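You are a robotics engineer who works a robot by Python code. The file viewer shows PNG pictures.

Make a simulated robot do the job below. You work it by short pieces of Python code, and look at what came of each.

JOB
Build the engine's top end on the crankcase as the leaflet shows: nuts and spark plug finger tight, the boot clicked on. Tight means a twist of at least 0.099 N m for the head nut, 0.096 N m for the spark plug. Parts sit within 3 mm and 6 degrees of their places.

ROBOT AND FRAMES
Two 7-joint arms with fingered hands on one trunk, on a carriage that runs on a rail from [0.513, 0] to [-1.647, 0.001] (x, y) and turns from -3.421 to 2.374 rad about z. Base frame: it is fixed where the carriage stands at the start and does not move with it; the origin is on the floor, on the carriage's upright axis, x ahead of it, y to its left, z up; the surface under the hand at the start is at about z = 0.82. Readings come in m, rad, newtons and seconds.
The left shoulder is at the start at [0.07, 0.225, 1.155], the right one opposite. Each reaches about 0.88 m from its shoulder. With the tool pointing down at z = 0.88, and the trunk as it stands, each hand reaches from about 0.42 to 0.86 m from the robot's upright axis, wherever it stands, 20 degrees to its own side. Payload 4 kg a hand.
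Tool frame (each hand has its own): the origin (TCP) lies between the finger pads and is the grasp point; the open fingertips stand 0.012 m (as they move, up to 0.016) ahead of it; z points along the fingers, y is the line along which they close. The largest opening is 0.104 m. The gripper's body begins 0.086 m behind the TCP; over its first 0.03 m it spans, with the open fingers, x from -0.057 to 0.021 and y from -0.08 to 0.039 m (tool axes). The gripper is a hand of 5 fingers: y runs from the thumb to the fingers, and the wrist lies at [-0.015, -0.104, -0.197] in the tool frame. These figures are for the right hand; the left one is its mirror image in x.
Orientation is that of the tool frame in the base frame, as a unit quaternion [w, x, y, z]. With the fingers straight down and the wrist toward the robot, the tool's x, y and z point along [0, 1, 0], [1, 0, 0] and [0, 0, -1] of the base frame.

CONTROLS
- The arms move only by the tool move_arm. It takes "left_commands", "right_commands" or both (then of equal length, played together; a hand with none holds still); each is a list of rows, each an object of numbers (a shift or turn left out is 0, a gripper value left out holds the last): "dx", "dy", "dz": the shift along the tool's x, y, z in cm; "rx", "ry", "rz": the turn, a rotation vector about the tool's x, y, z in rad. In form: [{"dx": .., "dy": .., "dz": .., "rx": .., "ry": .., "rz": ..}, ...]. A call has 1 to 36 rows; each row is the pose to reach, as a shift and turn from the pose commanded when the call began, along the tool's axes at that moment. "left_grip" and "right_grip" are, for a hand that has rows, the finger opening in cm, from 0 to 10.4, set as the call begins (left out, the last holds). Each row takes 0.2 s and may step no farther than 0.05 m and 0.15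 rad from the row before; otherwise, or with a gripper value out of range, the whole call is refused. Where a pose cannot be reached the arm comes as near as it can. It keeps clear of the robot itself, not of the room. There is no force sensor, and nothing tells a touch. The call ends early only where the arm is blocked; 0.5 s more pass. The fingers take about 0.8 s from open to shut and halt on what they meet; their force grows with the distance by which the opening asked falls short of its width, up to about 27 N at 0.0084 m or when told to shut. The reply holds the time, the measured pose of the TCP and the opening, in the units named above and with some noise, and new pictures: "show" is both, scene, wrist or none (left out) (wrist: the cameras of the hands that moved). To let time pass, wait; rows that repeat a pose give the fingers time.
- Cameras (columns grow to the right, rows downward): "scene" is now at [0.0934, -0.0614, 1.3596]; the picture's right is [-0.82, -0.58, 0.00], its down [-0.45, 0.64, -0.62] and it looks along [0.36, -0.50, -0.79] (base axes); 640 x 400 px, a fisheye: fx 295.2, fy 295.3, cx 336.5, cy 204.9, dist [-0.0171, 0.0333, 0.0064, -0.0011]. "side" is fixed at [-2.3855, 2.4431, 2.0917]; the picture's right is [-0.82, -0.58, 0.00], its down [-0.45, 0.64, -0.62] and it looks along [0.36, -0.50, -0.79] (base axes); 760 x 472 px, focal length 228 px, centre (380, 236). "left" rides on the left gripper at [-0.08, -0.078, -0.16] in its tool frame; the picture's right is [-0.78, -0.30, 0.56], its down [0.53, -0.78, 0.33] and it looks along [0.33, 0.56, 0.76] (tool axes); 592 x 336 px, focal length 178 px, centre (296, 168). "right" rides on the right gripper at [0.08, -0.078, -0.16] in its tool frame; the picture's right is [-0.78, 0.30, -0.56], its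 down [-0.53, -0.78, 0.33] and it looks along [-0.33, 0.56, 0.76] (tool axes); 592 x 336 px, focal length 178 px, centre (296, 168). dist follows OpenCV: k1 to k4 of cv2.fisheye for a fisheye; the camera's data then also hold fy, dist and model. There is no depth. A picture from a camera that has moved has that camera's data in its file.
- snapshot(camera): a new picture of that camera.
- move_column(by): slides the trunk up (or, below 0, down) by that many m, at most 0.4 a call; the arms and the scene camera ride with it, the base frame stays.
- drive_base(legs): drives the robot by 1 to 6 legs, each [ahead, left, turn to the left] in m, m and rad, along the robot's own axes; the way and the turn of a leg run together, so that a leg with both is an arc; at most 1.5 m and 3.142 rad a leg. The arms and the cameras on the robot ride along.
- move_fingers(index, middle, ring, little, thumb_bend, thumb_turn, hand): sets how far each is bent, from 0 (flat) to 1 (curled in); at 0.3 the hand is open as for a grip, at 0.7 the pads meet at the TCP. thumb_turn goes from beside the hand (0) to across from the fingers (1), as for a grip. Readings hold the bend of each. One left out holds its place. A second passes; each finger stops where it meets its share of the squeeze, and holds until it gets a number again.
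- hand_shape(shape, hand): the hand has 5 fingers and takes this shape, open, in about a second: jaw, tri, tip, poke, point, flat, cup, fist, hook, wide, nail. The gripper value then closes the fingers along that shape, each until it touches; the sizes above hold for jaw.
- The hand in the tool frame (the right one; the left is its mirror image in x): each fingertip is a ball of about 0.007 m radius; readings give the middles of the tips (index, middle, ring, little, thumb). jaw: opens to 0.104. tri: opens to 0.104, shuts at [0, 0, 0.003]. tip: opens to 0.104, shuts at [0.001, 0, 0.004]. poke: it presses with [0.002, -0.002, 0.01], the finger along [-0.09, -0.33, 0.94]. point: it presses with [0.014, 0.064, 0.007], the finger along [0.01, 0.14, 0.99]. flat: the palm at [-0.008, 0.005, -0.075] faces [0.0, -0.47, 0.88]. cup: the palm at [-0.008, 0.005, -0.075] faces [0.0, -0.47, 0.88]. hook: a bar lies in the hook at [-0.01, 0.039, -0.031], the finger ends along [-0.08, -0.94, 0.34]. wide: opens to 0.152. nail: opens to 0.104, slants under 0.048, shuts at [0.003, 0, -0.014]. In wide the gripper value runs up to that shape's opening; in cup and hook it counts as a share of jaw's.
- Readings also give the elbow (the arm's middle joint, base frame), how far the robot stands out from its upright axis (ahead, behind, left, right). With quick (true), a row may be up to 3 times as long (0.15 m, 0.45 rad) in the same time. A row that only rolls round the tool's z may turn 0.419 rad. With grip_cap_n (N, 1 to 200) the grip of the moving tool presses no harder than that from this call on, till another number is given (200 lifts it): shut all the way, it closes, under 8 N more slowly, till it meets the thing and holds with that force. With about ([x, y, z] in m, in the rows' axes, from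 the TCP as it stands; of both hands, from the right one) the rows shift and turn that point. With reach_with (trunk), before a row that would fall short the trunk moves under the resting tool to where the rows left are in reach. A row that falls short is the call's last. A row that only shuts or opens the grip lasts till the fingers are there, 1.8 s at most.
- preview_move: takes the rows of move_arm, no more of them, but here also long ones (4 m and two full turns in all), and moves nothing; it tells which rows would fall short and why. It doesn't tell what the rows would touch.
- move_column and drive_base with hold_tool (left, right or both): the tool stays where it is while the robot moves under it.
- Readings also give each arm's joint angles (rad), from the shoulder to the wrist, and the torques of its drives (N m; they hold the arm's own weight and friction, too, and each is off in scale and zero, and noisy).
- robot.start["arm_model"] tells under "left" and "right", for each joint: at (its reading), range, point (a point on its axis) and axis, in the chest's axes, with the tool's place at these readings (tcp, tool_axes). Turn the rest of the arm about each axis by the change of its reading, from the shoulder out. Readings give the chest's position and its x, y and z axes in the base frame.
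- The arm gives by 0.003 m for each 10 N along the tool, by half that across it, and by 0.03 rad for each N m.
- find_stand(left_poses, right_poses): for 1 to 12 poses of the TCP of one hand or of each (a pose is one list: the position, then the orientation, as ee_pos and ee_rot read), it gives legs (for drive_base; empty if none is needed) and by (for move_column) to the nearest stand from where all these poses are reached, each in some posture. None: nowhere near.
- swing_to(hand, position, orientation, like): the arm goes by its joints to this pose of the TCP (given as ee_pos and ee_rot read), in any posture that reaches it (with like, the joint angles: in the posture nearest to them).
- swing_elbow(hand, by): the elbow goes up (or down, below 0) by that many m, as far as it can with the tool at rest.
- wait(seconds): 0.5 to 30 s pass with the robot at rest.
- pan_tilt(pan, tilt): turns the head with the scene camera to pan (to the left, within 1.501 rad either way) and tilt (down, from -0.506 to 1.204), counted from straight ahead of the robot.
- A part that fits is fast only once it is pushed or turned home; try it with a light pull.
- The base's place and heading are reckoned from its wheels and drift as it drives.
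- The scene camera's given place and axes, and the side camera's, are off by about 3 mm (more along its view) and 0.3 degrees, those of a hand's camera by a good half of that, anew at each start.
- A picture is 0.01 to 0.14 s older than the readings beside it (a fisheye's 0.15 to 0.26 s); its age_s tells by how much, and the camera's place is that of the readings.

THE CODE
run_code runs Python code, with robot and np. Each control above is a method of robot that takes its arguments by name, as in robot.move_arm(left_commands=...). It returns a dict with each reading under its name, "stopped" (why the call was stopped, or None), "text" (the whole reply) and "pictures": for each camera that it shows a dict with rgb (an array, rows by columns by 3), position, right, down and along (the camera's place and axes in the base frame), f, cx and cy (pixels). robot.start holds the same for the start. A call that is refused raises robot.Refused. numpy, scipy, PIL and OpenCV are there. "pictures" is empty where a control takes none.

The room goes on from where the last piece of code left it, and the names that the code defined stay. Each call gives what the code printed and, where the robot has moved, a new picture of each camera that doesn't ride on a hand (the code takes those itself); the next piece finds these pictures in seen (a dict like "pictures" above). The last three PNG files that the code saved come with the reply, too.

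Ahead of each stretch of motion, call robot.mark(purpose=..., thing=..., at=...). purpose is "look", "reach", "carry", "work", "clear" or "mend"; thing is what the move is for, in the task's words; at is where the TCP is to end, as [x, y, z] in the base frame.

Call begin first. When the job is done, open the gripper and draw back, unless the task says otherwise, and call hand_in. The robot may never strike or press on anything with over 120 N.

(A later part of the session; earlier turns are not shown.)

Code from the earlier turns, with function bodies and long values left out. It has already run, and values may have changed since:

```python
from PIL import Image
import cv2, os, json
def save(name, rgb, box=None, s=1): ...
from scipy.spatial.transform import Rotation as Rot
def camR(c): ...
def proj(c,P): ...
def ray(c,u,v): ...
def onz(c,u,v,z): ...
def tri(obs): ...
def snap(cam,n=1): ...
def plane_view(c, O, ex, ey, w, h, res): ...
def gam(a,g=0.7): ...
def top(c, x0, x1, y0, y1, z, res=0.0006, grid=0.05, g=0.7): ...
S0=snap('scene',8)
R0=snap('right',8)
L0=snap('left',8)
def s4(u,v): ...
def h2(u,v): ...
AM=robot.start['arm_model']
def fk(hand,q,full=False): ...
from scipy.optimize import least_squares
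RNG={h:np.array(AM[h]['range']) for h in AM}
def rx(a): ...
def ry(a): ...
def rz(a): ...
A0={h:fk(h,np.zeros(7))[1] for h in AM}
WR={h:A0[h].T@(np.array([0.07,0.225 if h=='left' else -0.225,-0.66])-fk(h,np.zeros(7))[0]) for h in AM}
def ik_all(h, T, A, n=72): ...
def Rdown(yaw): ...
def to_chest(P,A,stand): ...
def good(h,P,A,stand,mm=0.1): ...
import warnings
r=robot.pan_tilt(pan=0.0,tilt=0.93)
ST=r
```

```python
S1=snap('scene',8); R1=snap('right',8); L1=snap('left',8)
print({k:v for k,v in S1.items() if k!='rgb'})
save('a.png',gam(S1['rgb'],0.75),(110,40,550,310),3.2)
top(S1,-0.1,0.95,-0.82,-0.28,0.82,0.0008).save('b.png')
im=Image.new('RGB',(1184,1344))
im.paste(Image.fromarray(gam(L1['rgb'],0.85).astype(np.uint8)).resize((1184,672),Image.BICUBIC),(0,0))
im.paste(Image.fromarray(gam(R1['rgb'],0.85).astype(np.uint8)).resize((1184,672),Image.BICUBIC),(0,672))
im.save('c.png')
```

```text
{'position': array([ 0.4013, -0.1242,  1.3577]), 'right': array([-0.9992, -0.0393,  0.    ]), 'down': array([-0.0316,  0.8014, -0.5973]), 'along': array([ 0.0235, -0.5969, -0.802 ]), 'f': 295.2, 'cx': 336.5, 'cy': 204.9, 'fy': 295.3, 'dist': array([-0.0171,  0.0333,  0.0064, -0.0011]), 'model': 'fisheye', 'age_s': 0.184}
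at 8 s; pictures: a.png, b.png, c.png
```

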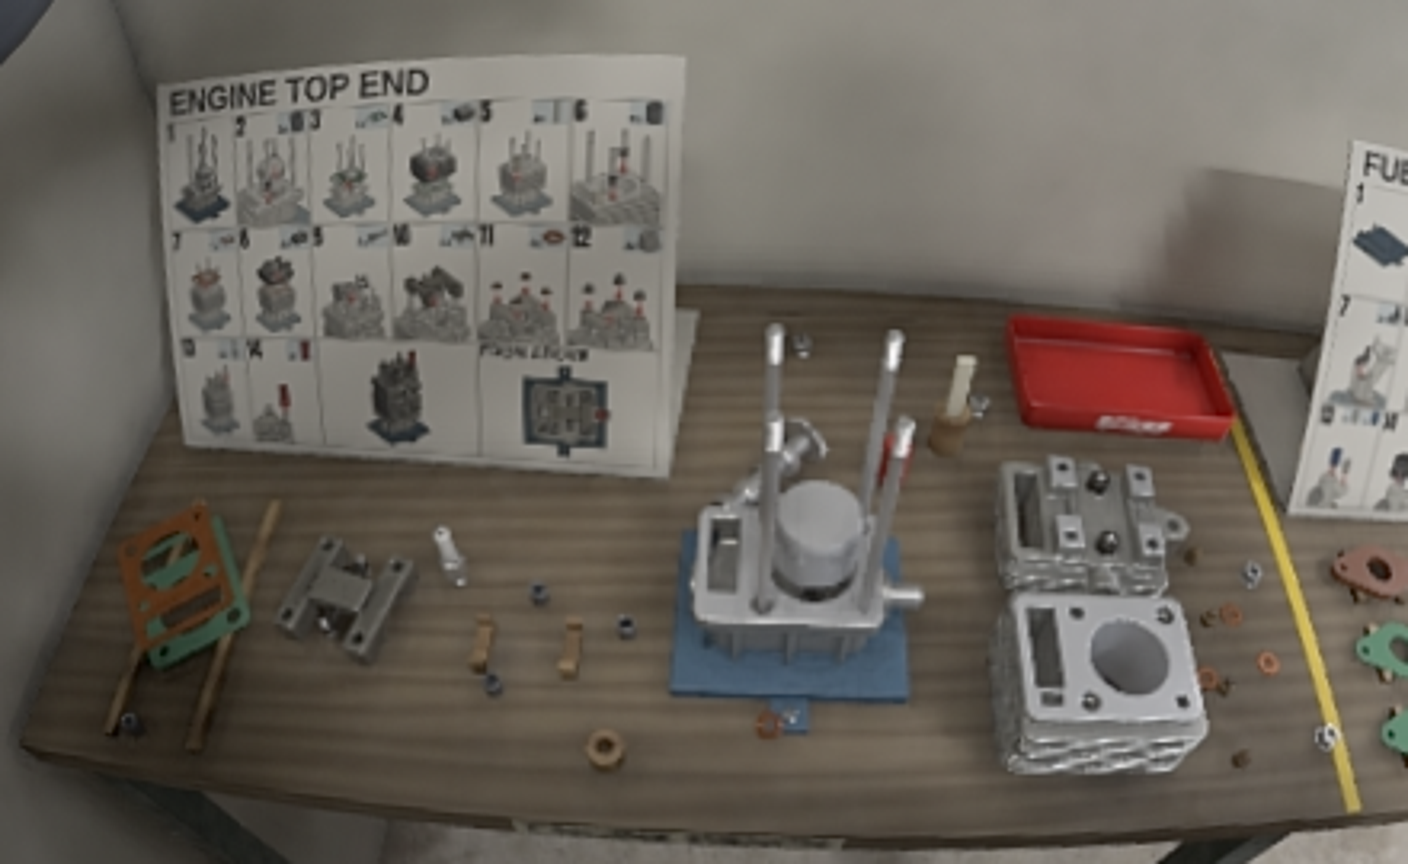

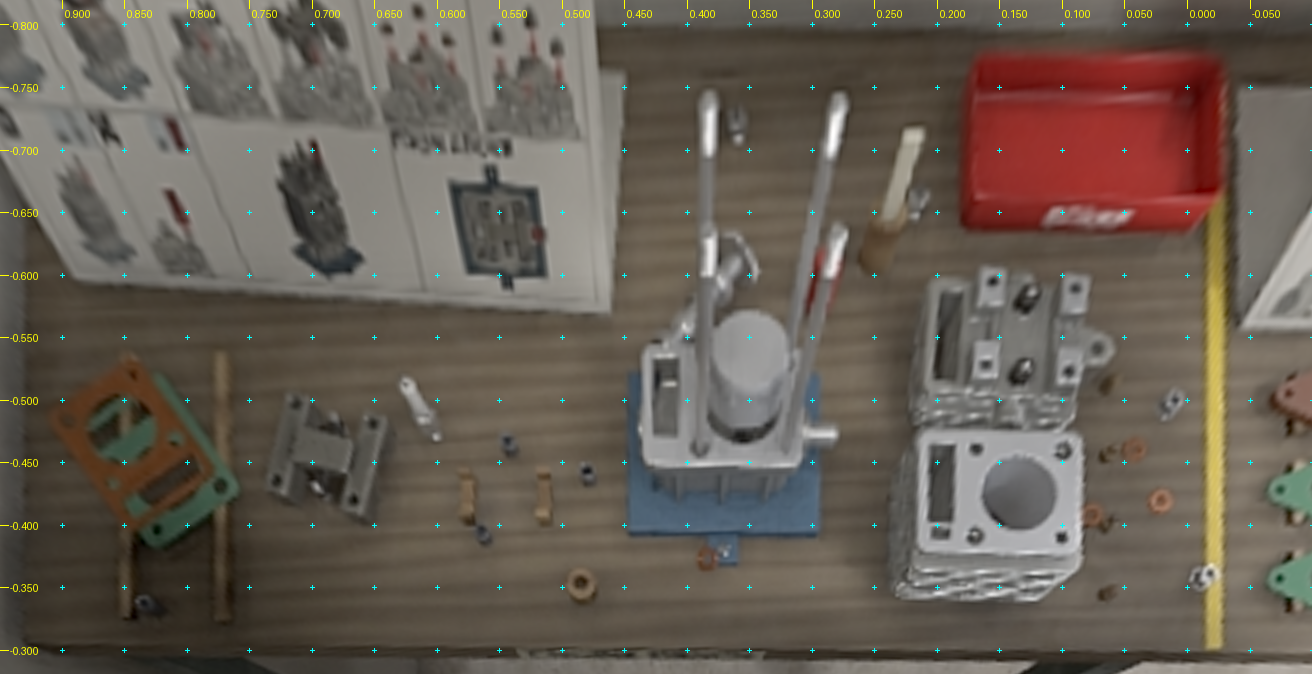

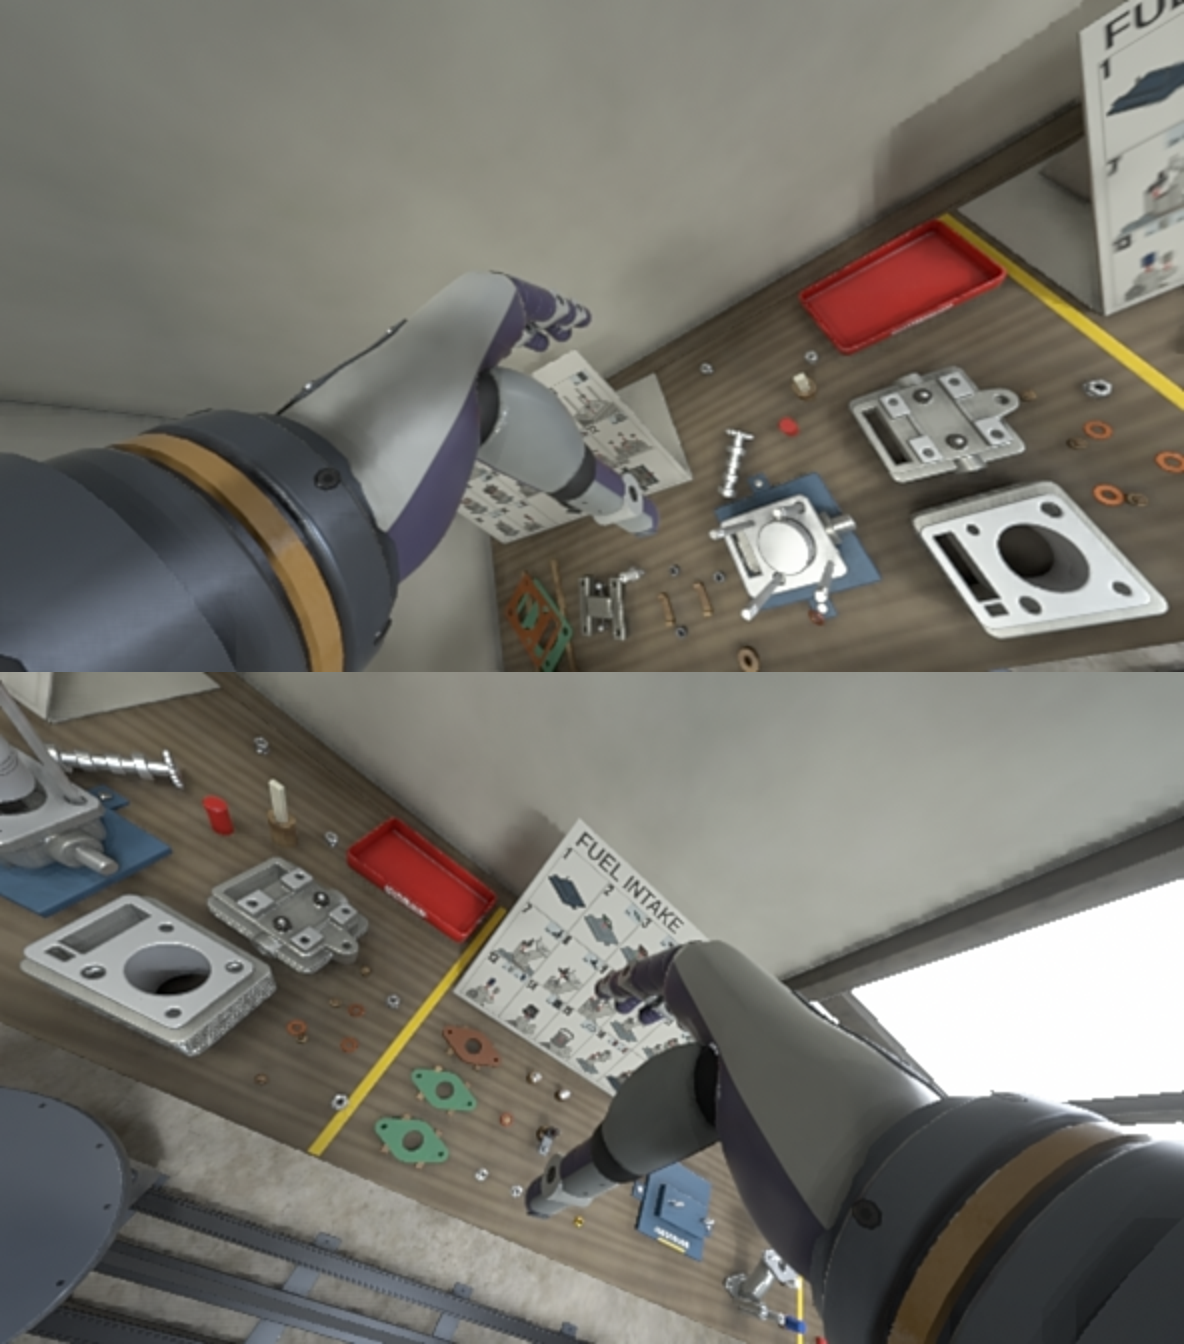

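```python
def q2R(q): return Rot.from_quat([q[1],q[2],q[3],q[0]]).as_matrix()
def R2q(R): q=Rot.from_matrix(R).as_quat(); return [float(q[3]),float(q[0]),float(q[1]),float(q[2])]
def meas(h,r=None):
    r=r or ST; return np.array(r[h+'_ee_pos']),q2R(r[h+'_ee_rot'])
ps=[robot.snapshot(camera='left')['pictures']['left'] for i in range(4)]
for p in ps: print(p['position'],p['along'],p['age_s'])
CAMT={}
for h,c in (('left',L0),('right',R0)):
    P,A=meas(h,robot.start); CAMT[h]=(A.T@(c['position']-P),A.T@camR(c)); print(CAMT[h])
def camat(h,P,A):
    p,R=CAMT[h]; Rc=A@R
    return dict(position=P+A@p,right=Rc[:,0],down=Rc[:,1],along=Rc[:,2],f=178.5,cx=296.,cy=168.)
def c32(u,v): return (u/3.2+110-0.344,v/3.2+40-0.344)
LTL=tri([(S1,*c32(157,85)),(S0,*s4(414,78)),(R0,*h2(738,208))]); print(LTL)
LTR=tri([(S1,*c32(686,56)),(S0,*s4(837,172)),(L1,*h2(577,351))]); print(LTR)
LBR=tri([(S1,*c32(668,477)),(S0,*s4(690,585)),(R0,*h2(492,400)),(L1,*h2(692,479))]); print(LBR)
LBL=tri([(S1,*c32(184,445)),(S0,*s4(322,407)),(R0,*h2(590,232)),(L0,*h2(962,97))]); print(LBL)
LO=LTL[0]; lex=(LTR[0]-LTL[0]+LBR[0]-LBL[0])/2; lex[2]=0; LW=np.linalg.norm(lex); lex/=LW
ley=(LBL[0]-LTL[0]+LBR[0]-LTR[0])/2; ley-=lex*(ley@lex); LH=np.linalg.norm(ley); ley/=LH; ln=-np.cross(lex,ley)
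print(LW,LH,lex,ley,ln)
def stand_now():
    return np.array(ST['chest position']),np.array(ST['chest axes']).T
def iks(h,P,A,n=72,dz=0):
    c,Rc=stand_now(); c=c+[0,0,dz]; o=ik_all(h,Rc.T@(np.asarray(P)-c),Rc.T@A,n)
    if len(o): o[:,7:10]=o[:,7:10]@Rc.T+c
    return o
from scipy.optimize import minimize
handpts=np.array([[-0.0066,0.058,0.011],[0.043,0.058,-0.012],[0.028,0.06,0.007],[0,-0.06,0.009],[0,0.074,-0.03],[0.058,0.07,-0.04]])
def viewcost(x,reg,A0_):
    A=Rot.from_rotvec(x[3:]).as_matrix()@A0_; P=x[:3]; c=camat('left',P,A)
    g=np.array([LO+lex*a+ley*b for a in np.linspace(reg[0],reg[1],3) for b in np.linspace(reg[2],reg[3],3)])
    uv=proj(c,g); J=np.stack([proj(c,g+lex*1e-3)-uv,proj(c,g+ley*1e-3)-uv],2)
    sv=np.linalg.svd(J,compute_uv=False)[:,1]
    pen=np.maximum(0,uv[:,0]-585).sum()+np.maximum(0,335-uv[:,0]).sum()+np.maximum(0,uv[:,1]-330).sum()+np.maximum(0,6-uv[:,1]).sum()
    d=((P+handpts@A.T)-LO)@ln
    return np.mean(1/sv**2)**.5+0.02*pen+100*np.maximum(0,0.04-d).sum()+0.1*np.sum(x[3:]**2)
Ab=np.stack([-lex,-ley,-ln],1); print(np.linalg.det(Ab))
views=[]
for reg in [(0.21,0.41,0.035,0.29),(0.01,0.21,0.035,0.29)]:
    x0=np.r_[LO+lex*(reg[0]-0.03)+ley*0.15+ln*0.1,0,0,0]
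    res=minimize(viewcost,x0,args=(reg,Ab),method='Powell'); res=minimize(viewcost,res.x,args=(reg,Ab),method='Nelder-Mead',options=dict(maxiter=4000))
    A=Rot.from_rotvec(res.x[3:]).as_matrix()@Ab; P=res.x[:3]; views.append((P,A)); print(res.fun,res.x,A,len(iks('left',P,A)),'wrist',P+A@WR['left'])
```

```text
[ 0.2673 -0.4787  1.4139] [ 0.355  -0.5415 -0.7621] 0.054
[ 0.2673 -0.4787  1.4139] [ 0.355  -0.5415 -0.7621] 0.054
[ 0.2673 -0.4787  1.4139] [ 0.355  -0.5415 -0.7621] 0.054
[ 0.2673 -0.4787  1.4139] [ 0.355  -0.5415 -0.7621] 0.054
(array([-0.0792, -0.0773, -0.1603]), array([[-0.7754,  0.5345,  0.3362],
       [-0.2959, -0.778 ,  0.5543],
       [ 0.5578,  0.3303,  0.7614]]))
(array([ 0.0812, -0.0784, -0.1598]), array([[-0.7755, -0.5352, -0.3351],
       [ 0.2967, -0.7773,  0.5548],
       [-0.5574,  0.3308,  0.7615]]))
(array([ 0.8674, -0.7347,  1.0902]), [[0.5, 0.5], [-0.3, 0.0], [0.6, -0.3]])
(array([ 0.4475, -0.7051,  1.09  ]), [[1.3, 0.6], [-0.1, 0.3], [-1.4, 0.1]])
(array([ 0.4583, -0.5626,  0.8295]), [[1.0, 0.0], [0.9, 0.6], [-0.1, -0.8], [-1.1, 0.1]])
(array([ 0.8799, -0.5845,  0.8296]), [[0.2, 1.0], [-0.2, 0.1], [-0.3, 0.0], [1.4, -1.8]])
0.42150512103220955 0.29908783457156435 [-0.9981  0.0611  0.    ] [ 0.03    0.49   -0.8712] [0.0533 0.8696 0.4909]
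1.0
1.902369056904007 [ 0.616  -0.462   1.1019  0.0005 -0.1648  0.0983] [[ 0.9858 -0.1243  0.1132]
 [ 0.0367 -0.498  -0.8664]
 [ 0.164   0.8582 -0.4863]] 0 wrist [ 0.6212 -0.2384  1.1108]
1.902375969316099 [ 0.8156 -0.4742  1.1019  0.0005 -0.1648  0.0984] [[ 0.9858 -0.1243  0.1132]
 [ 0.0367 -0.498  -0.8664]
 [ 0.164   0.8583 -0.4863]] 128 wrist [ 0.8209 -0.2507  1.1108]
at 8 s; pictures: none, as the robot has not moved
```

```python
def viewres(x,reg,A0_):
    A=Rot.from_rotvec(x[3:]).as_matrix()@A0_; P=x[:3]; c=camat('left',P,A)
    g=np.array([LO+lex*a+ley*b for a in np.linspace(reg[0],reg[1],3) for b in np.linspace(reg[2],reg[3],3)])
    uv=proj(c,g); J=np.stack([proj(c,g+lex*1e-3)-uv,proj(c,g+ley*1e-3)-uv],2)
    sv=np.linalg.svd(J,compute_uv=False)[:,1]
    occ=np.minimum(np.maximum(0,335-uv[:,0]),np.maximum(0,uv[:,1]-130))
    pen=np.r_[np.maximum(0,uv[:,0]-585),occ,np.maximum(0,uv[:,1]-330),np.maximum(0,6-uv[:,1])]
    d=((P+handpts@A.T)-LO)@ln
    return np.r_[1/sv/3,0.05*pen,200*np.maximum(0,0.04-d),0.2*x[3:]]
views=[]
rng=np.random.default_rng(0)
for reg in [(0.21,0.41,0.035,0.29),(0.01,0.21,0.035,0.29)]:
    out=[]
    for k in range(12):
        x0=np.r_[LO+lex*(reg[0])+ley*0.15+ln*0.1,rng.normal(0,0.4,3)]
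        res=least_squares(viewres,x0,args=(reg,Ab),x_scale=[.1,.1,.1,1,1,1]); out.append((res.cost,res.x,res.fun[:9]*3))
    out.sort(key=lambda t:t[0]); c_,x,f=out[0]
    A=Rot.from_rotvec(x[3:]).as_matrix()@Ab; P=x[:3]; views.append((P,A)); print(c_,x,f,'\n',A,[len(iks('left',P,A,dz=dz)) for dz in (0,0.1,0.2)],'wrist',P+A@WR['left'])
```

```text
0.7051444356331408 [ 0.7002 -0.5671  0.9549  0.3825  0.5203  0.2199] [1.5163 1.3476 1.4819 1.1812 1.0987 1.148  0.9004 0.8499 0.8681] 
 [[ 0.8515  0.4815 -0.2075]
 [ 0.243  -0.7131 -0.6576]
 [-0.4646  0.5096 -0.7242]] [35, 49, 64] wrist [ 0.7035 -0.3593  1.0377]
0.7033197179208505 [ 0.6559 -0.5646  0.9307 -0.4915 -0.7718  2.3814] [1.4125 1.1363 0.9264 1.2679 0.9897 0.7984 1.1555 0.8632 0.6955] 
 [[-0.7361 -0.2084  0.6441]
 [ 0.6658 -0.0509  0.7444]
 [-0.1223  0.9767  0.1762]] [0, 0, 0] wrist [ 0.5396 -0.6963  0.7922]
at 8 s; pictures: none, as the robot has not moved
```

```python
from scipy.spatial.transform import Slerp
a=robot.snapshot(camera='left')['pictures']['left']['rgb'].astype(float); b=robot.snapshot(camera='left')['pictures']['left']['rgb'].astype(float); print('snap diff',np.std(a-b))
CMD={h:meas(h) for h in ('left','right')}
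def ang(A,B): return np.linalg.norm(Rot.from_matrix(A.T@B).as_rotvec())
def path(start,wps,v=0.04,w=0.12,blend=0.03,ease=True,n=None):
    """dense smooth path through waypoints [(P,A),...] -> list of poses, one per row"""
    pts=[start]+list(wps)
    L=[max(np.linalg.norm(b[0]-a[0])/v,ang(a[1],b[1])/w,1e-6) for a,b in zip(pts[:-1],pts[1:])]
    s=np.r_[0,np.cumsum(L)]; tot=s[-1]
    sl=Slerp(s,Rot.from_matrix(np.array([p[1] for p in pts]))); PP=np.array([p[0] for p in pts])
    def at(u):
        u=np.clip(u,0,tot); return np.array([np.interp(u,s,PP[:,k]) for k in range(3)]),sl(u)
    def atb(u):
        hw=min(blend/v,u,tot-u)
        if hw<1e-6 or len(pts)==2: p,R=at(u); return p,R.as_matrix()
        us=u+np.linspace(-hw,hw,7); z=[at(x) for x in us]
        return np.mean([p for p,_ in z],0),Rot.concatenate([R for _,R in z]).mean().as_matrix()
    if n is None: n=max(1,int(np.ceil(tot+(1.0 if ease and tot>2 else 0)-1e-9)))
    wts=np.ones(n)
    if ease and n>=4: wts[0]=wts[-1]=0.5
    us=np.cumsum(wts)/wts.sum()*tot
    return [atb(u) for u in us]
def rows_of(h,poses,ref=None):
    P0,A0_=ref or CMD[h]; out=[]
    for P,A in poses:
        d=A0_.T@(P-P0)*100; rv=Rot.from_matrix(A0_.T@A).as_rotvec()
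        out.append(dict(dx=float(d[0]),dy=float(d[1]),dz=float(d[2]),rx=float(rv[0]),ry=float(rv[1]),rz=float(rv[2])))
    return out
PICS=[]
def brief(r,hs):
    print('t',r['t'],'stopped:',r['stopped'],'chest',r['chest position'])
    known=set(r.keys())
    for line in r['text'].split('\n'):
        if line.split(':')[0] not in known: print('  >>',line)
    for h in hs:
        P,A=meas(h,r); e=(P-CMD[h][0])*1000; er=np.degrees(Rot.from_matrix(A@CMD[h][1].T).as_rotvec())
        print(' ',h,P,'err mm',np.round(e,1),'deg',np.round(er,2),'gap',r[h+'_finger_gap'],'q',r[h+'_joint angles'],'\n    tq',r[h+'_joint torques'],'elb',r[h+'_elbow'])
def play(left=None,right=None,lg=None,rg=None,quiet=False,**kw):
    global ST
    tr={h:list(p) for h,p in (('left',left),('right',right)) if p}
    n=max(len(p) for p in tr.values())
    for h in tr: tr[h]+= [tr[h][-1]]*(n-len(tr[h]))
    for i in range(0,n,36):
        args=dict(kw)
        for h,g in (('left',lg),('right',rg)):
            if h in tr:
                args[h+'_commands']=rows_of(h,tr[h][i:i+36])
                if g is not None and i==0: args[h+'_grip']=float(g)
        r=robot.move_arm(**args); ST=r
        for h in tr: CMD[h]=tr[h][min(i+36,n)-1]
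        if r['stopped']: break
    if not quiet or r['stopped']: brief(r,tr.keys())
    return r
def go(h,wps,g=None,v=0.04,w=0.12,blend=0.03,n=None,ease=True,**kw):
    p=path(CMD[h],wps,v,w,blend,ease,n)
    return play(**{h:p,h[0]+'g':g},**kw)
def prev(h,wps,v=0.04,w=0.12,blend=0.03):
    p=path(CMD[h],wps,v,w,blend); r=robot.preview_move(**{h+'_commands':rows_of(h,p[:36])}); print(len(p),'rows:',r['text']); return r
def look(cam,n=4):
    p=snap(cam,n); p['st']={k:v for k,v in ST.items() if k not in('pictures','text','arm_model')}; p['cam']=cam; p['id']=len(PICS); PICS.append(p); return p
VA=views[0]
VA=(VA[0]+[0,0.005,0.012],VA[1])
mid=(np.array([0.58,-0.52,1.17]),Slerp([0,1],Rot.from_matrix([CMD['left'][1],VA[1]]))(0.5).as_matrix())
prev('left',[mid,VA])
for dx in (0.1,0.13):
    c=camat('left',VA[0]+[dx,-0.006,0],VA[1]); print(proj(c,np.array([LO+lex*a+ley*b for a in (0.02,0.1,0.21) for b in (0.04,0.15,0.29)])).round(0).tolist())
print('wall', tri([(S1,*c32(22,745)),(S0,*s4(44,573)),(R0,*h2(481,131)),(L0,*h2(767,209))]))
```

```text
snap diff 1.971461867421446
14 rows: left hand would fall short: row 12, 13, 14 (row 12: joint 5 at its end (1 is at the shoulder); short by 0.009 m and 0.017 rad; another posture of the arm reaches the last pose; with reach_with the robot looks for a place from which the rows are in reach)
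left fingertips at the last pose, as now bent (base frame): [[0.723, -0.608, 0.996], [0.738, -0.606, 0.988], [0.754, -0.6, 0.984], [0.769, -0.581, 0.989], [0.672, -0.523, 0.935]]
[[292.0, 100.0], [290.0, 168.0], [288.0, 254.0], [341.0, 92.0], [340.0, 168.0], [337.0, 268.0], [437.0, 75.0], [436.0, 170.0], [434.0, 293.0]]
[[309.0, 97.0], [308.0, 167.0], [305.0, 258.0], [364.0, 88.0], [362.0, 168.0], [360.0, 272.0], [471.0, 70.0], [470.0, 170.0], [468.0, 300.0]]
wall (array([ 0.9189, -0.3014,  0.8249]), [[0.8, 1.1], [-0.2, 0.6], [0.2, -0.7], [0.9, -1.1]])
at 8 s; pictures: scene, side
```

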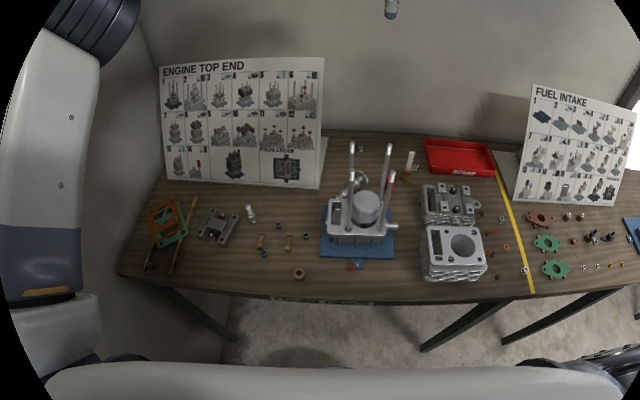

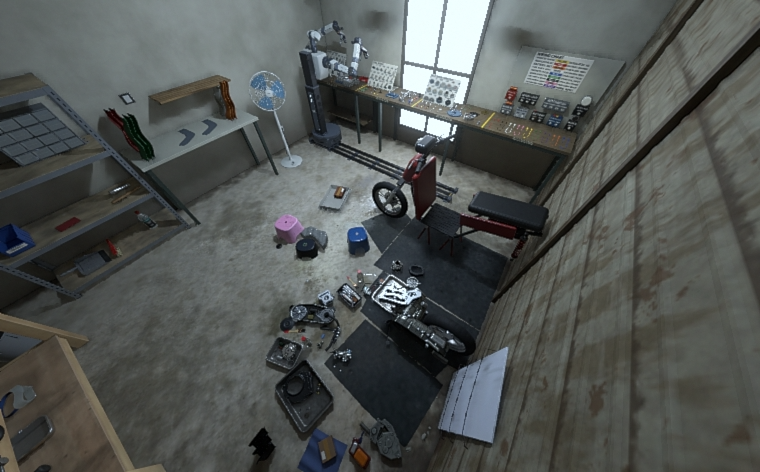

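```python
save('a.png',gam(S1['rgb'],0.6),(0,0,320,400),2.5)
for u,v in [(243,264),(200,305),(150,358),(115,393)]: print('S0 floor',onz(S0,u,v,0))
for u,v in [(236,343),(230,355)]: print('S1 floor',onz(S1,u,v,0))
for u,v in [(830/2,350/2),(700/2,410/2),(560/2,490/2)]: print('L0 floor',onz(L0,u,v,0))
# corner line of the room
d0=ray(S0,*s4(415,20)); d1=ray(S1,*c32(112,5))
t=np.linalg.solve(np.array([d0[:2],-d1[:2]]).T,(S1['position']-S0['position'])[:2]); print('corner',S0['position']+t[0]*d0)
def fkb(h,q,dz=0):
    c,Rc=stand_now(); c=c+[0,0,dz]; T,A,P,X=fk(h,q,True); return c+Rc@T,Rc@A,P@Rc.T+c
q0=np.array(ST['left_joint angles'])
for dz in (0,0.12):
  for P in ([0.66,-0.44,1.12],VA[0]):
    o=iks('left',P,VA[1],dz=dz); o=o[(o[:,5]<0)&(np.abs(o[:,2])<1.6)&(o[:,10]>0.1)]
    print(dz,P); print(o[::2].round(2))
```

```text
S0 floor [ 0.8831 -0.3246  0.    ]
S0 floor [ 0.9026 -0.0055  0.    ]
S0 floor [0.9083 0.3887 0.    ]
S0 floor [0.9234 0.6712 0.    ]
S1 floor [ 0.8769 -0.3157  0.    ]
S1 floor [ 0.8976 -0.2536  0.    ]
L0 floor [ 0.8794 -0.3435  0.    ]
L0 floor [0.9071 0.1548 0.    ]
L0 floor [0.8844 0.9084 0.    ]
corner [ 0.9437 -0.8121  1.1186]
0 [0.66, -0.44, 1.12]
[]
0 [ 0.7002 -0.5621  0.9669]
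[[ 0.25 -0.25  0.4   2.25  0.15 -1.18  0.06  0.55 -0.17  0.84  0.15]
 [ 0.2  -0.11  0.31  2.25  0.15 -1.15  0.23  0.6  -0.15  0.83  0.26]
 [ 0.16  0.04  0.22  2.25  0.14 -1.13  0.41  0.65 -0.13  0.82  0.26]
 [ 0.13  0.19  0.14  2.25  0.13 -1.11  0.59  0.69 -0.12  0.83  0.26]
 [ 0.12  0.34  0.06  2.25  0.12 -1.09  0.77  0.74 -0.11  0.84  0.26]
 [ 0.11  0.5  -0.02  2.25  0.1  -1.07  0.95  0.79 -0.11  0.86  0.26]
 [ 0.13  0.65 -0.11  2.25  0.07 -1.05  1.14  0.83 -0.11  0.89  0.26]
 [ 0.16  0.8  -0.22  2.25  0.04 -1.05  1.32  0.87 -0.11  0.92  0.26]
 [ 0.23  0.95 -0.35  2.25  0.02 -1.04  1.51  0.9  -0.12  0.96  0.26]
 [ 0.35  1.09 -0.55  2.25 -0.01 -1.04  1.7   0.92 -0.12  1.    0.26]
 [ 0.59  1.2  -0.85  2.25 -0.04 -1.04  1.88  0.94 -0.14  1.05  0.26]
 [ 1.01  1.28 -1.33  2.25 -0.07 -1.05  2.07  0.95 -0.15  1.1   0.26]
 [-0.94  2.15  0.41  2.25 -0.14 -1.11  2.71  0.91 -0.22  1.25  0.21]
 [-0.86  2.29  0.26  2.25 -0.15 -1.14  2.88  0.88 -0.24  1.29  0.12]]
0.12 [0.66, -0.44, 1.12]
[]
0.12 [ 0.7002 -0.5621  0.9669]
[[ 0.03 -0.25  0.41  2.05  0.33 -0.79 -0.06  0.55 -0.09  0.94  0.15]
 [-0.02 -0.12  0.3   2.05  0.26 -0.74  0.15  0.59 -0.08  0.94  0.29]
 [-0.06  0.03  0.2   2.05  0.18 -0.71  0.37  0.64 -0.06  0.93  0.43]
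 [-0.08  0.17  0.11  2.05  0.08 -0.69  0.61  0.68 -0.05  0.94  0.46]
 [-0.09  0.31  0.01  2.05 -0.02 -0.69  0.85  0.73 -0.05  0.95  0.46]
 [-0.08  0.46 -0.09  2.05 -0.12 -0.7   1.09  0.77 -0.05  0.97  0.46]
 [-0.06  0.6  -0.2   2.05 -0.22 -0.72  1.32  0.81 -0.06  0.99  0.46]
 [-0.01  0.74 -0.32  2.05 -0.29 -0.76  1.54  0.85 -0.07  1.02  0.46]
 [ 0.07  0.87 -0.48  2.05 -0.36 -0.81  1.75  0.88 -0.09  1.05  0.46]
 [ 0.21  1.   -0.69  2.05 -0.4  -0.87  1.94  0.9  -0.11  1.09  0.46]
 [ 0.42  1.09 -0.97  2.05 -0.43 -0.93  2.12  0.92 -0.13  1.12  0.46]
 [ 0.73  1.15 -1.34  2.05 -0.44 -0.99  2.29  0.93 -0.16  1.16  0.46]]
at 8 s; pictures: a.png
```

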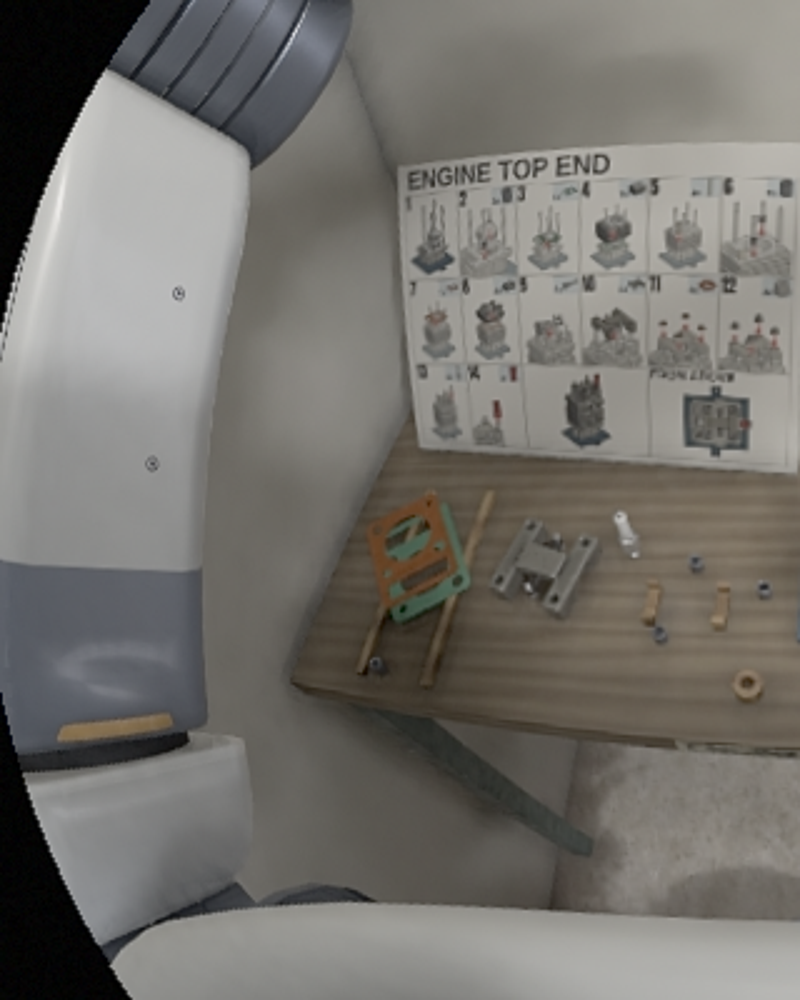

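```python
def simswing(h,qa,qb,dz=0):
    for s in np.linspace(0,1,11):
        T,A,P=fkb(h,qa+(qb-qa)*s,dz); hp=T+handpts*([1,1,1] if h=='left' else [-1,1,1])@A.T
        print('%.1f'%s,'tcp',T.round(3),'elb',P[3].round(2),'wr',P[5].round(2),'leaf',((hp-LO)@ln).min().round(3),'ymin',hp[:,1].min().round(2),'xmax',hp[:,0].max().round(2))
Pm=np.array([0.67,-0.51,1.05])
o=iks('left',Pm,VA[1],dz=0.17); o=o[(o[:,5]<0)&(np.abs(o[:,2])<1.6)&(o[:,10]>0.05)]; print(o.round(2))
qb=o[np.argmin(np.abs(o[:,1]-0.3)),:7]
simswing('left',q0,qb,0.17)
```

```text
[[-0.1  -0.33  0.34  2.28  0.26 -0.87 -0.01  0.52 -0.05  1.    0.08]
 [-0.12 -0.25  0.29  2.28  0.22 -0.85  0.09  0.54 -0.04  0.99  0.15]
 [-0.15 -0.18  0.25  2.28  0.18 -0.83  0.2   0.57 -0.03  0.99  0.22]
 [-0.16 -0.1   0.2   2.28  0.14 -0.82  0.31  0.59 -0.03  0.99  0.23]
 [-0.18 -0.03  0.16  2.28  0.09 -0.81  0.42  0.62 -0.02  0.99  0.23]
 [-0.19  0.05  0.12  2.28  0.05 -0.81  0.53  0.64 -0.02  0.99  0.23]
 [-0.2   0.13  0.08  2.28  0.   -0.8   0.65  0.67 -0.01  0.99  0.23]
 [-0.2   0.2   0.04  2.28 -0.04 -0.81  0.76  0.69 -0.01  1.    0.23]
 [-0.2   0.28 -0.    2.28 -0.09 -0.81  0.87  0.72 -0.01  1.    0.23]
 [-0.2   0.36 -0.04  2.28 -0.13 -0.82  0.98  0.74 -0.01  1.01  0.23]
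 [-0.19  0.43 -0.09  2.28 -0.18 -0.83  1.09  0.76 -0.02  1.02  0.23]
 [-0.18  0.51 -0.13  2.28 -0.22 -0.85  1.2   0.79 -0.02  1.03  0.23]
 [-0.17  0.59 -0.18  2.28 -0.25 -0.87  1.3   0.81 -0.03  1.04  0.23]
 [-0.15  0.66 -0.23  2.28 -0.29 -0.89  1.4   0.83 -0.03  1.05  0.23]
 [-0.13  0.74 -0.29  2.28 -0.32 -0.91  1.5   0.85 -0.04  1.07  0.23]
 [-0.09  0.81 -0.35  2.28 -0.34 -0.94  1.6   0.87 -0.05  1.09  0.23]
 [-0.05  0.88 -0.43  2.28 -0.37 -0.97  1.69  0.88 -0.06  1.1   0.23]
 [ 0.01  0.95 -0.51  2.28 -0.38 -1.    1.78  0.9  -0.07  1.12  0.23]
 [ 0.08  1.02 -0.62  2.28 -0.4  -1.03  1.87  0.91 -0.08  1.14  0.23]
 [ 0.18  1.08 -0.74  2.28 -0.41 -1.06  1.96  0.92 -0.1   1.16  0.23]
 [ 0.31  1.13 -0.89  2.28 -0.42 -1.09  2.04  0.93 -0.11  1.18  0.23]
 [ 0.46  1.17 -1.08  2.28 -0.42 -1.13  2.13  0.93 -0.13  1.2   0.23]
 [ 0.65  1.2  -1.3   2.28 -0.43 -1.16  2.21  0.94 -0.14  1.22  0.23]
 [ 0.87  1.21 -1.54  2.28 -0.43 -1.19  2.29  0.94 -0.16  1.24  0.23]]
0.0 tcp [ 0.352 -0.554  1.424] elb [ 0.64 -0.35  1.5 ] wr [ 0.36 -0.45  1.62] leaf 0.237 ymin -0.63 xmax 0.41
0.1 tcp [ 0.262 -0.513  1.374] elb [ 0.65 -0.38  1.43] wr [ 0.37 -0.47  1.56] leaf 0.233 ymin -0.59 xmax 0.33
0.2 tcp [ 0.206 -0.464  1.383] elb [ 0.66 -0.4   1.36] wr [ 0.39 -0.48  1.51] leaf 0.266 ymin -0.54 xmax 0.25
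0.3 tcp [ 0.198 -0.443  1.429] elb [ 0.67 -0.4   1.28] wr [ 0.42 -0.49  1.46] leaf 0.311 ymin -0.49 xmax 0.22
0.4 tcp [ 0.236 -0.466  1.474] elb [ 0.68 -0.38  1.21] wr [ 0.45 -0.49  1.4 ] leaf 0.345 ymin -0.47 xmax 0.27
0.5 tcp [ 0.309 -0.519  1.484] elb [ 0.68 -0.34  1.14] wr [ 0.48 -0.48  1.35] leaf 0.349 ymin -0.54 xmax 0.36
0.6 tcp [ 0.397 -0.577  1.444] elb [ 0.69 -0.29  1.08] wr [ 0.52 -0.47  1.29] leaf 0.259 ymin -0.61 xmax 0.45
0.7 tcp [ 0.486 -0.615  1.361] elb [ 0.7  -0.23  1.04] wr [ 0.56 -0.44  1.24] leaf 0.182 ymin -0.64 xmax 0.53
0.8 tcp [ 0.564 -0.617  1.254] elb [ 0.7  -0.16  1.01] wr [ 0.6  -0.41  1.19] leaf 0.14 ymin -0.64 xmax 0.59
0.9 tcp [ 0.626 -0.58   1.145] elb [ 0.71 -0.09  1.  ] wr [ 0.64 -0.36  1.16] leaf 0.135 ymin -0.62 xmax 0.69
1.0 tcp [ 0.67 -0.51  1.05] elb [ 0.72 -0.01  1.  ] wr [ 0.67 -0.3   1.13] leaf 0.135 ymin -0.56 xmax 0.76
at 8 s; pictures: none, as the robot has not moved
```

```python
robot.mark(purpose="look", thing="leaflet", at=[float(x) for x in VA[0]])
ST=robot.move_column(by=0.17)
CMD['right']=meas('right')
S2=look('scene',6); R2=look('right',6); L2=look('left',6)
ST=robot.swing_to(hand='left',position=Pm.tolist(),orientation=R2q(VA[1]),like=qb.tolist())
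CMD['left']=(Pm,VA[1]); brief(ST,['left'])
L3=look('left',8)
if not ST['stopped']:
    go('left',[VA])
    L4=look('left',16)
    def leaf(c,a0,a1,b0,b1,res):
        return plane_view(c,LO+lex*a0+ley*b0,lex,ley,a1-a0,b1-b0,res)
    save('a.png',L4['rgb'],None,2)
    save('b.png',leaf(L4,0.14,0.42,0.02,0.30,0.00025))
```

```text
t 16.1 stopped: None chest [0.396, -0.0011, 1.3233]
  left [ 0.6706 -0.508   1.0494] err mm [ 0.6  2.  -0.6] deg [-0.14  0.11  0.15] gap 0.104 q [-0.162, 0.628, -0.204, 2.283, -0.274, -0.878, 1.361] 
    tq [5.23, 6.8, 4.92, 6.18, -0.52, 0.96, -0.11] elb [0.8162, -0.0303, 1.0475]
t 17.3 stopped: None chest [0.3959, -0.0013, 1.3234]
  left [ 0.7008 -0.5616  0.9675] err mm [0.6 0.5 0.6] deg [-0.14 -0.03  0.08] gap 0.104 q [-0.094, 0.543, -0.208, 1.93, -0.342, -0.588, 1.393] 
    tq [6.12, 5.82, 5.52, 6.74, -0.53, 0.92, -0.09] elb [0.7973, -0.0487, 1.0287]
at 17 s; pictures: scene, side, a.png, b.png
```

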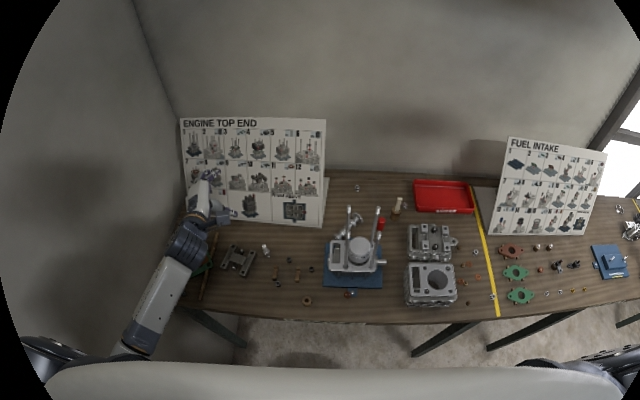

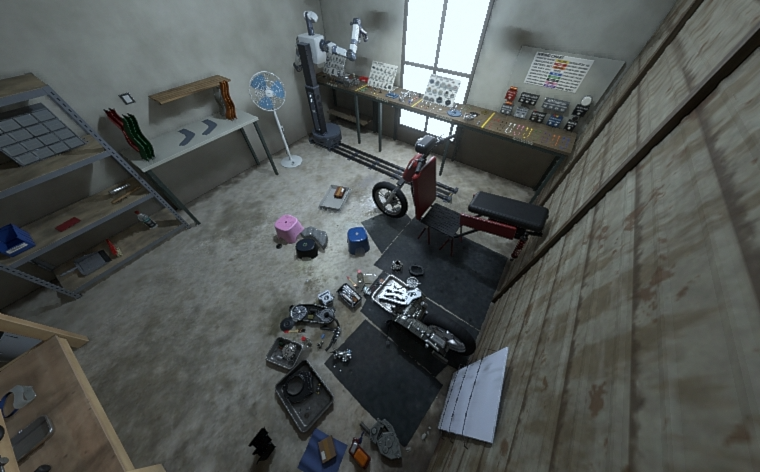

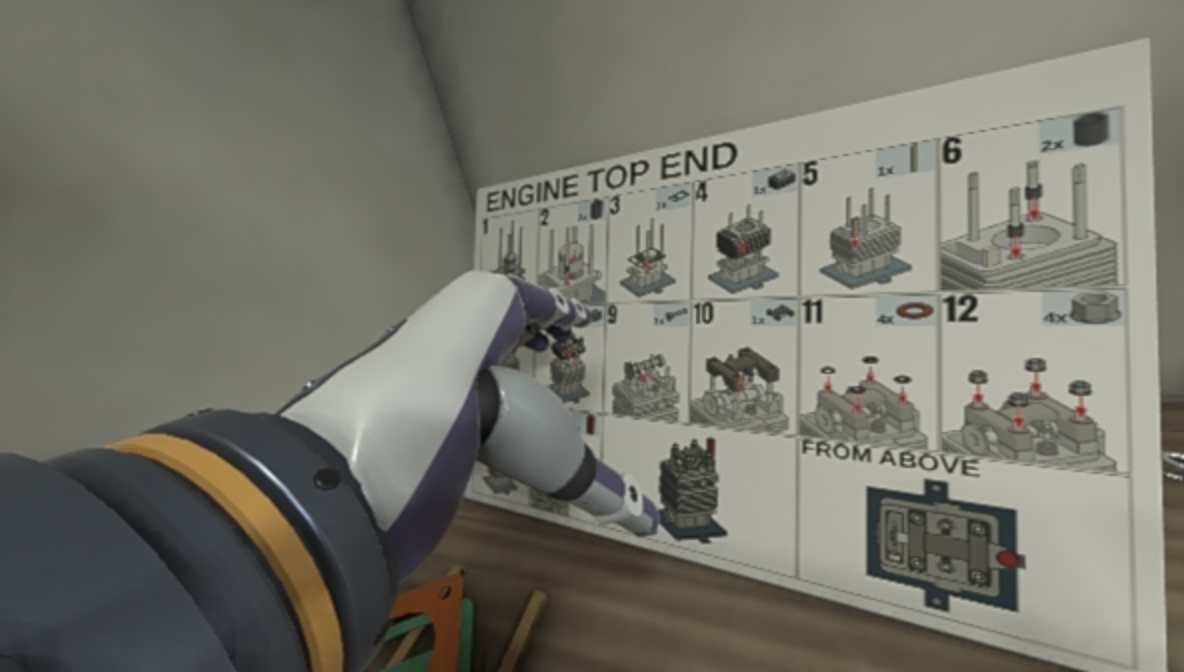

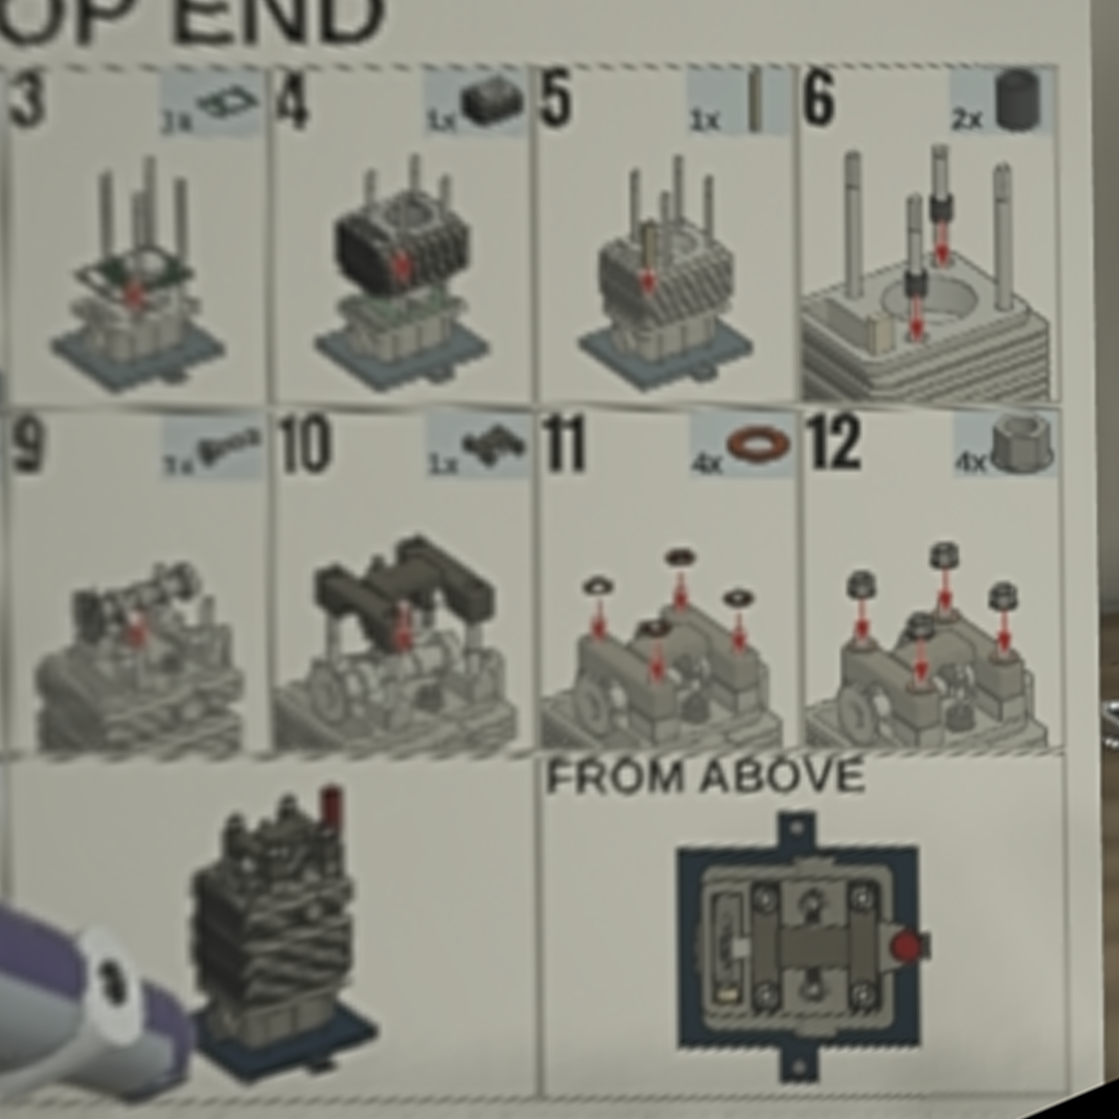

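```python
def cat(ims,ax=1):
    ims=[np.asarray(i) for i in ims]; m=max(i.shape[1-ax] for i in ims)
    ims=[np.pad(i,((0,m-i.shape[0]),(0,4),(0,0)) if ax==1 else ((0,4),(0,m-i.shape[1]),(0,0))) for i in ims]
    return np.concatenate(ims,ax)
def sharp(a,s,k=1.0): return np.clip(a+k*(a-cv2.GaussianBlur(a,(0,0),s)),0,255)
save('a.png',cat([sharp(leaf(c,0.0,0.15,0.02,0.30,0.00035),4) for c in (L4,L3,S1)]))
save('b.png',L3['rgb'],None,2)
```

```text
at 17 s; pictures: a.png, b.png
```

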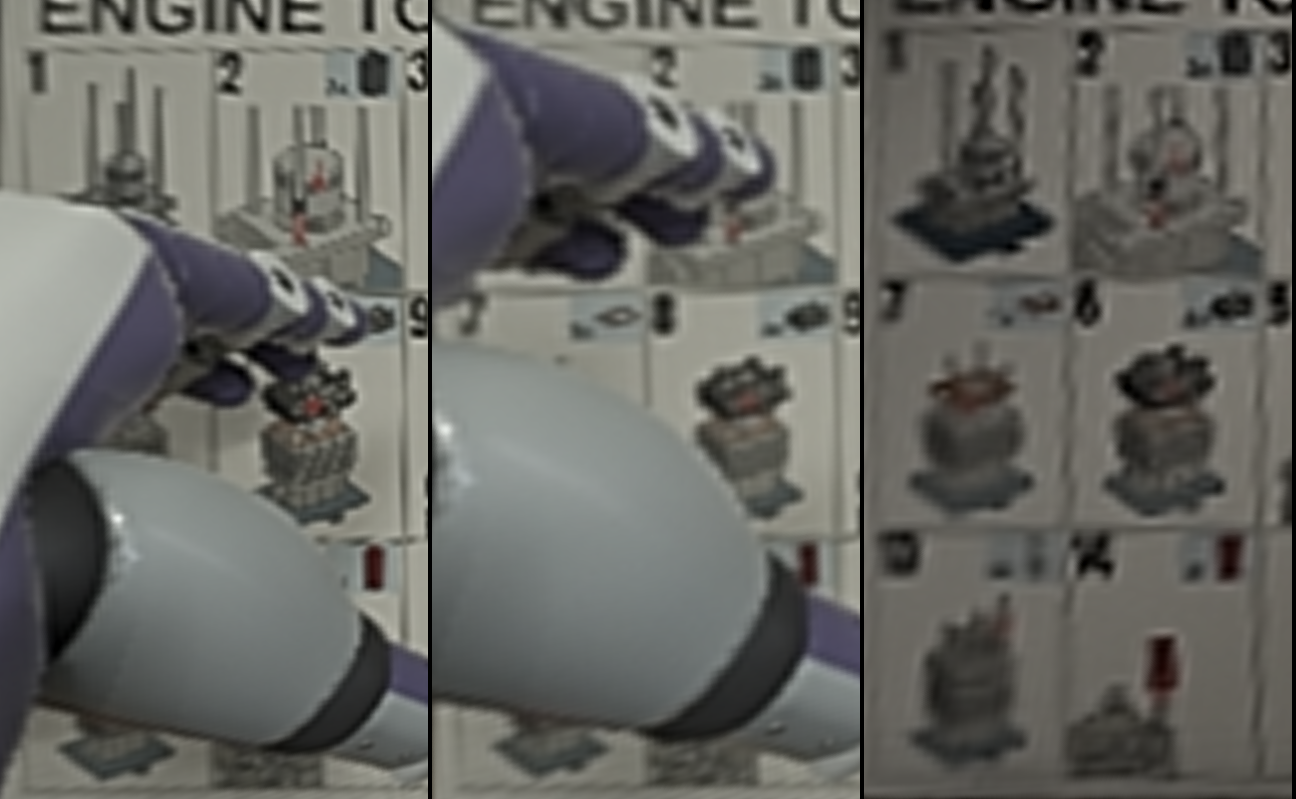

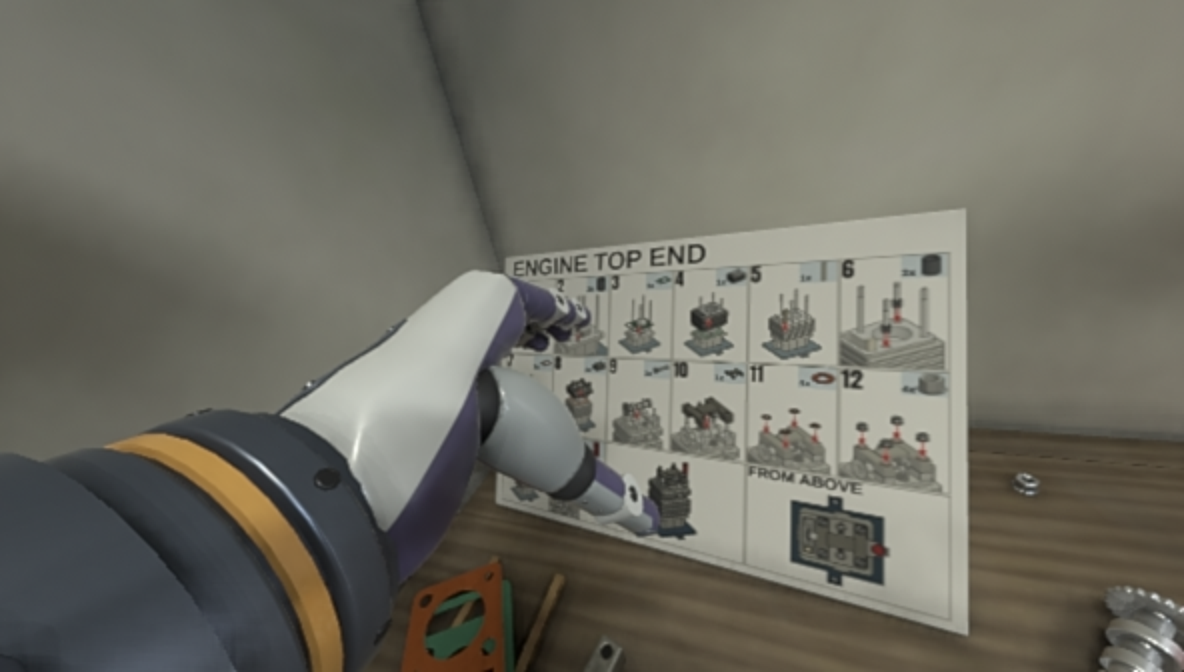

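```python
D=np.radians
def prev2(left=None,right=None):
    tr={h:list(p) for h,p in (('left',left),('right',right)) if p}; n=max(len(p) for p in tr.values())
    a={h+'_commands':rows_of(h,(p+[p[-1]]*(n-len(p)))[:36]) for h,p in tr.items()}
    r=robot.preview_move(**a); print(n,'rows:',' | '.join(l for l in r['text'].split('\n') if 'fingertips' not in l)); return r
wl=[(np.array([0.60,-0.47,0.98]),Slerp([0,1],Rot.from_matrix([VA[1],Rdown(D(-125))]))(0.7).as_matrix()),(np.array([0.545,-0.45,0.94]),Rdown(D(-125)))]
wr=[(np.array([0.09,-0.47,1.02]),Rdown(D(-55)))]
pr=path(CMD['right'],wr); pl=path(CMD['left'],wl,n=len(pr))
prev2(pl,pr)
o=iks('left',*wl[-1]); print(o[(o[:,5]<0)&(np.abs(o[:,2])<1.6)&(o[:,10]>0.05)][::3].round(2))
o=iks('right',*wr[-1]); print(o[(o[:,5]<0)&(np.abs(o[:,2])<1.6)&(o[:,10]>0.05)][::3].round(2))
```

```text
12 rows: every row is in reach
[[ 0.04 -0.32  0.15  2.11  0.15 -1.66 -0.82  0.52 -0.1   1.    0.08]
 [ 0.02 -0.1   0.    2.11  0.29 -1.6  -0.59  0.59 -0.09  0.99  0.3 ]
 [ 0.04  0.12 -0.14  2.11  0.4  -1.53 -0.37  0.66 -0.09  0.99  0.41]
 [ 0.09  0.34 -0.29  2.11  0.5  -1.42 -0.16  0.73 -0.11  1.    0.41]
 [ 0.18  0.54 -0.47  2.11  0.58 -1.3   0.04  0.79 -0.13  1.03  0.41]
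 [ 0.33  0.73 -0.7   2.11  0.63 -1.17  0.25  0.84 -0.15  1.08  0.41]
 [ 0.56  0.87 -1.01  2.11  0.65 -1.03  0.46  0.88 -0.19  1.13  0.41]
 [ 0.9   0.95 -1.42  2.11  0.64 -0.89  0.68  0.89 -0.22  1.19  0.41]]
[[-0.68  2.3  -0.1   2.09 -0.95 -0.1   2.78 -0.07 -0.25  1.49  0.22]
 [-0.66  2.08  0.03  2.09  1.18 -0.16  0.53 -0.12 -0.21  1.44  0.42]
 [-0.74  1.86  0.25  2.09  1.33 -0.38  0.26 -0.15 -0.18  1.39  0.41]
 [ 0.99  1.47 -1.31  2.09  1.3  -0.68  0.1  -0.16 -0.14  1.3   0.42]
 [ 0.1   1.3  -0.29  2.09  1.25 -0.91  0.01 -0.15 -0.12  1.23  0.42]
 [ 0.    1.09 -0.05  2.09  1.18 -1.12 -0.09 -0.13 -0.11  1.16  0.42]
 [ 0.01  0.87  0.09  2.09  1.09 -1.33 -0.19 -0.09 -0.11  1.1   0.42]
 [ 0.05  0.65  0.2   2.09  0.99 -1.53 -0.31 -0.03 -0.12  1.06  0.42]
 [ 0.11  0.43  0.31  2.09  0.86 -1.72 -0.45  0.03 -0.14  1.02  0.29]
 [ 0.2   0.23  0.42  2.09  0.7  -1.88 -0.62  0.09 -0.17  1.    0.12]]
at 17 s; pictures: scene, side
```

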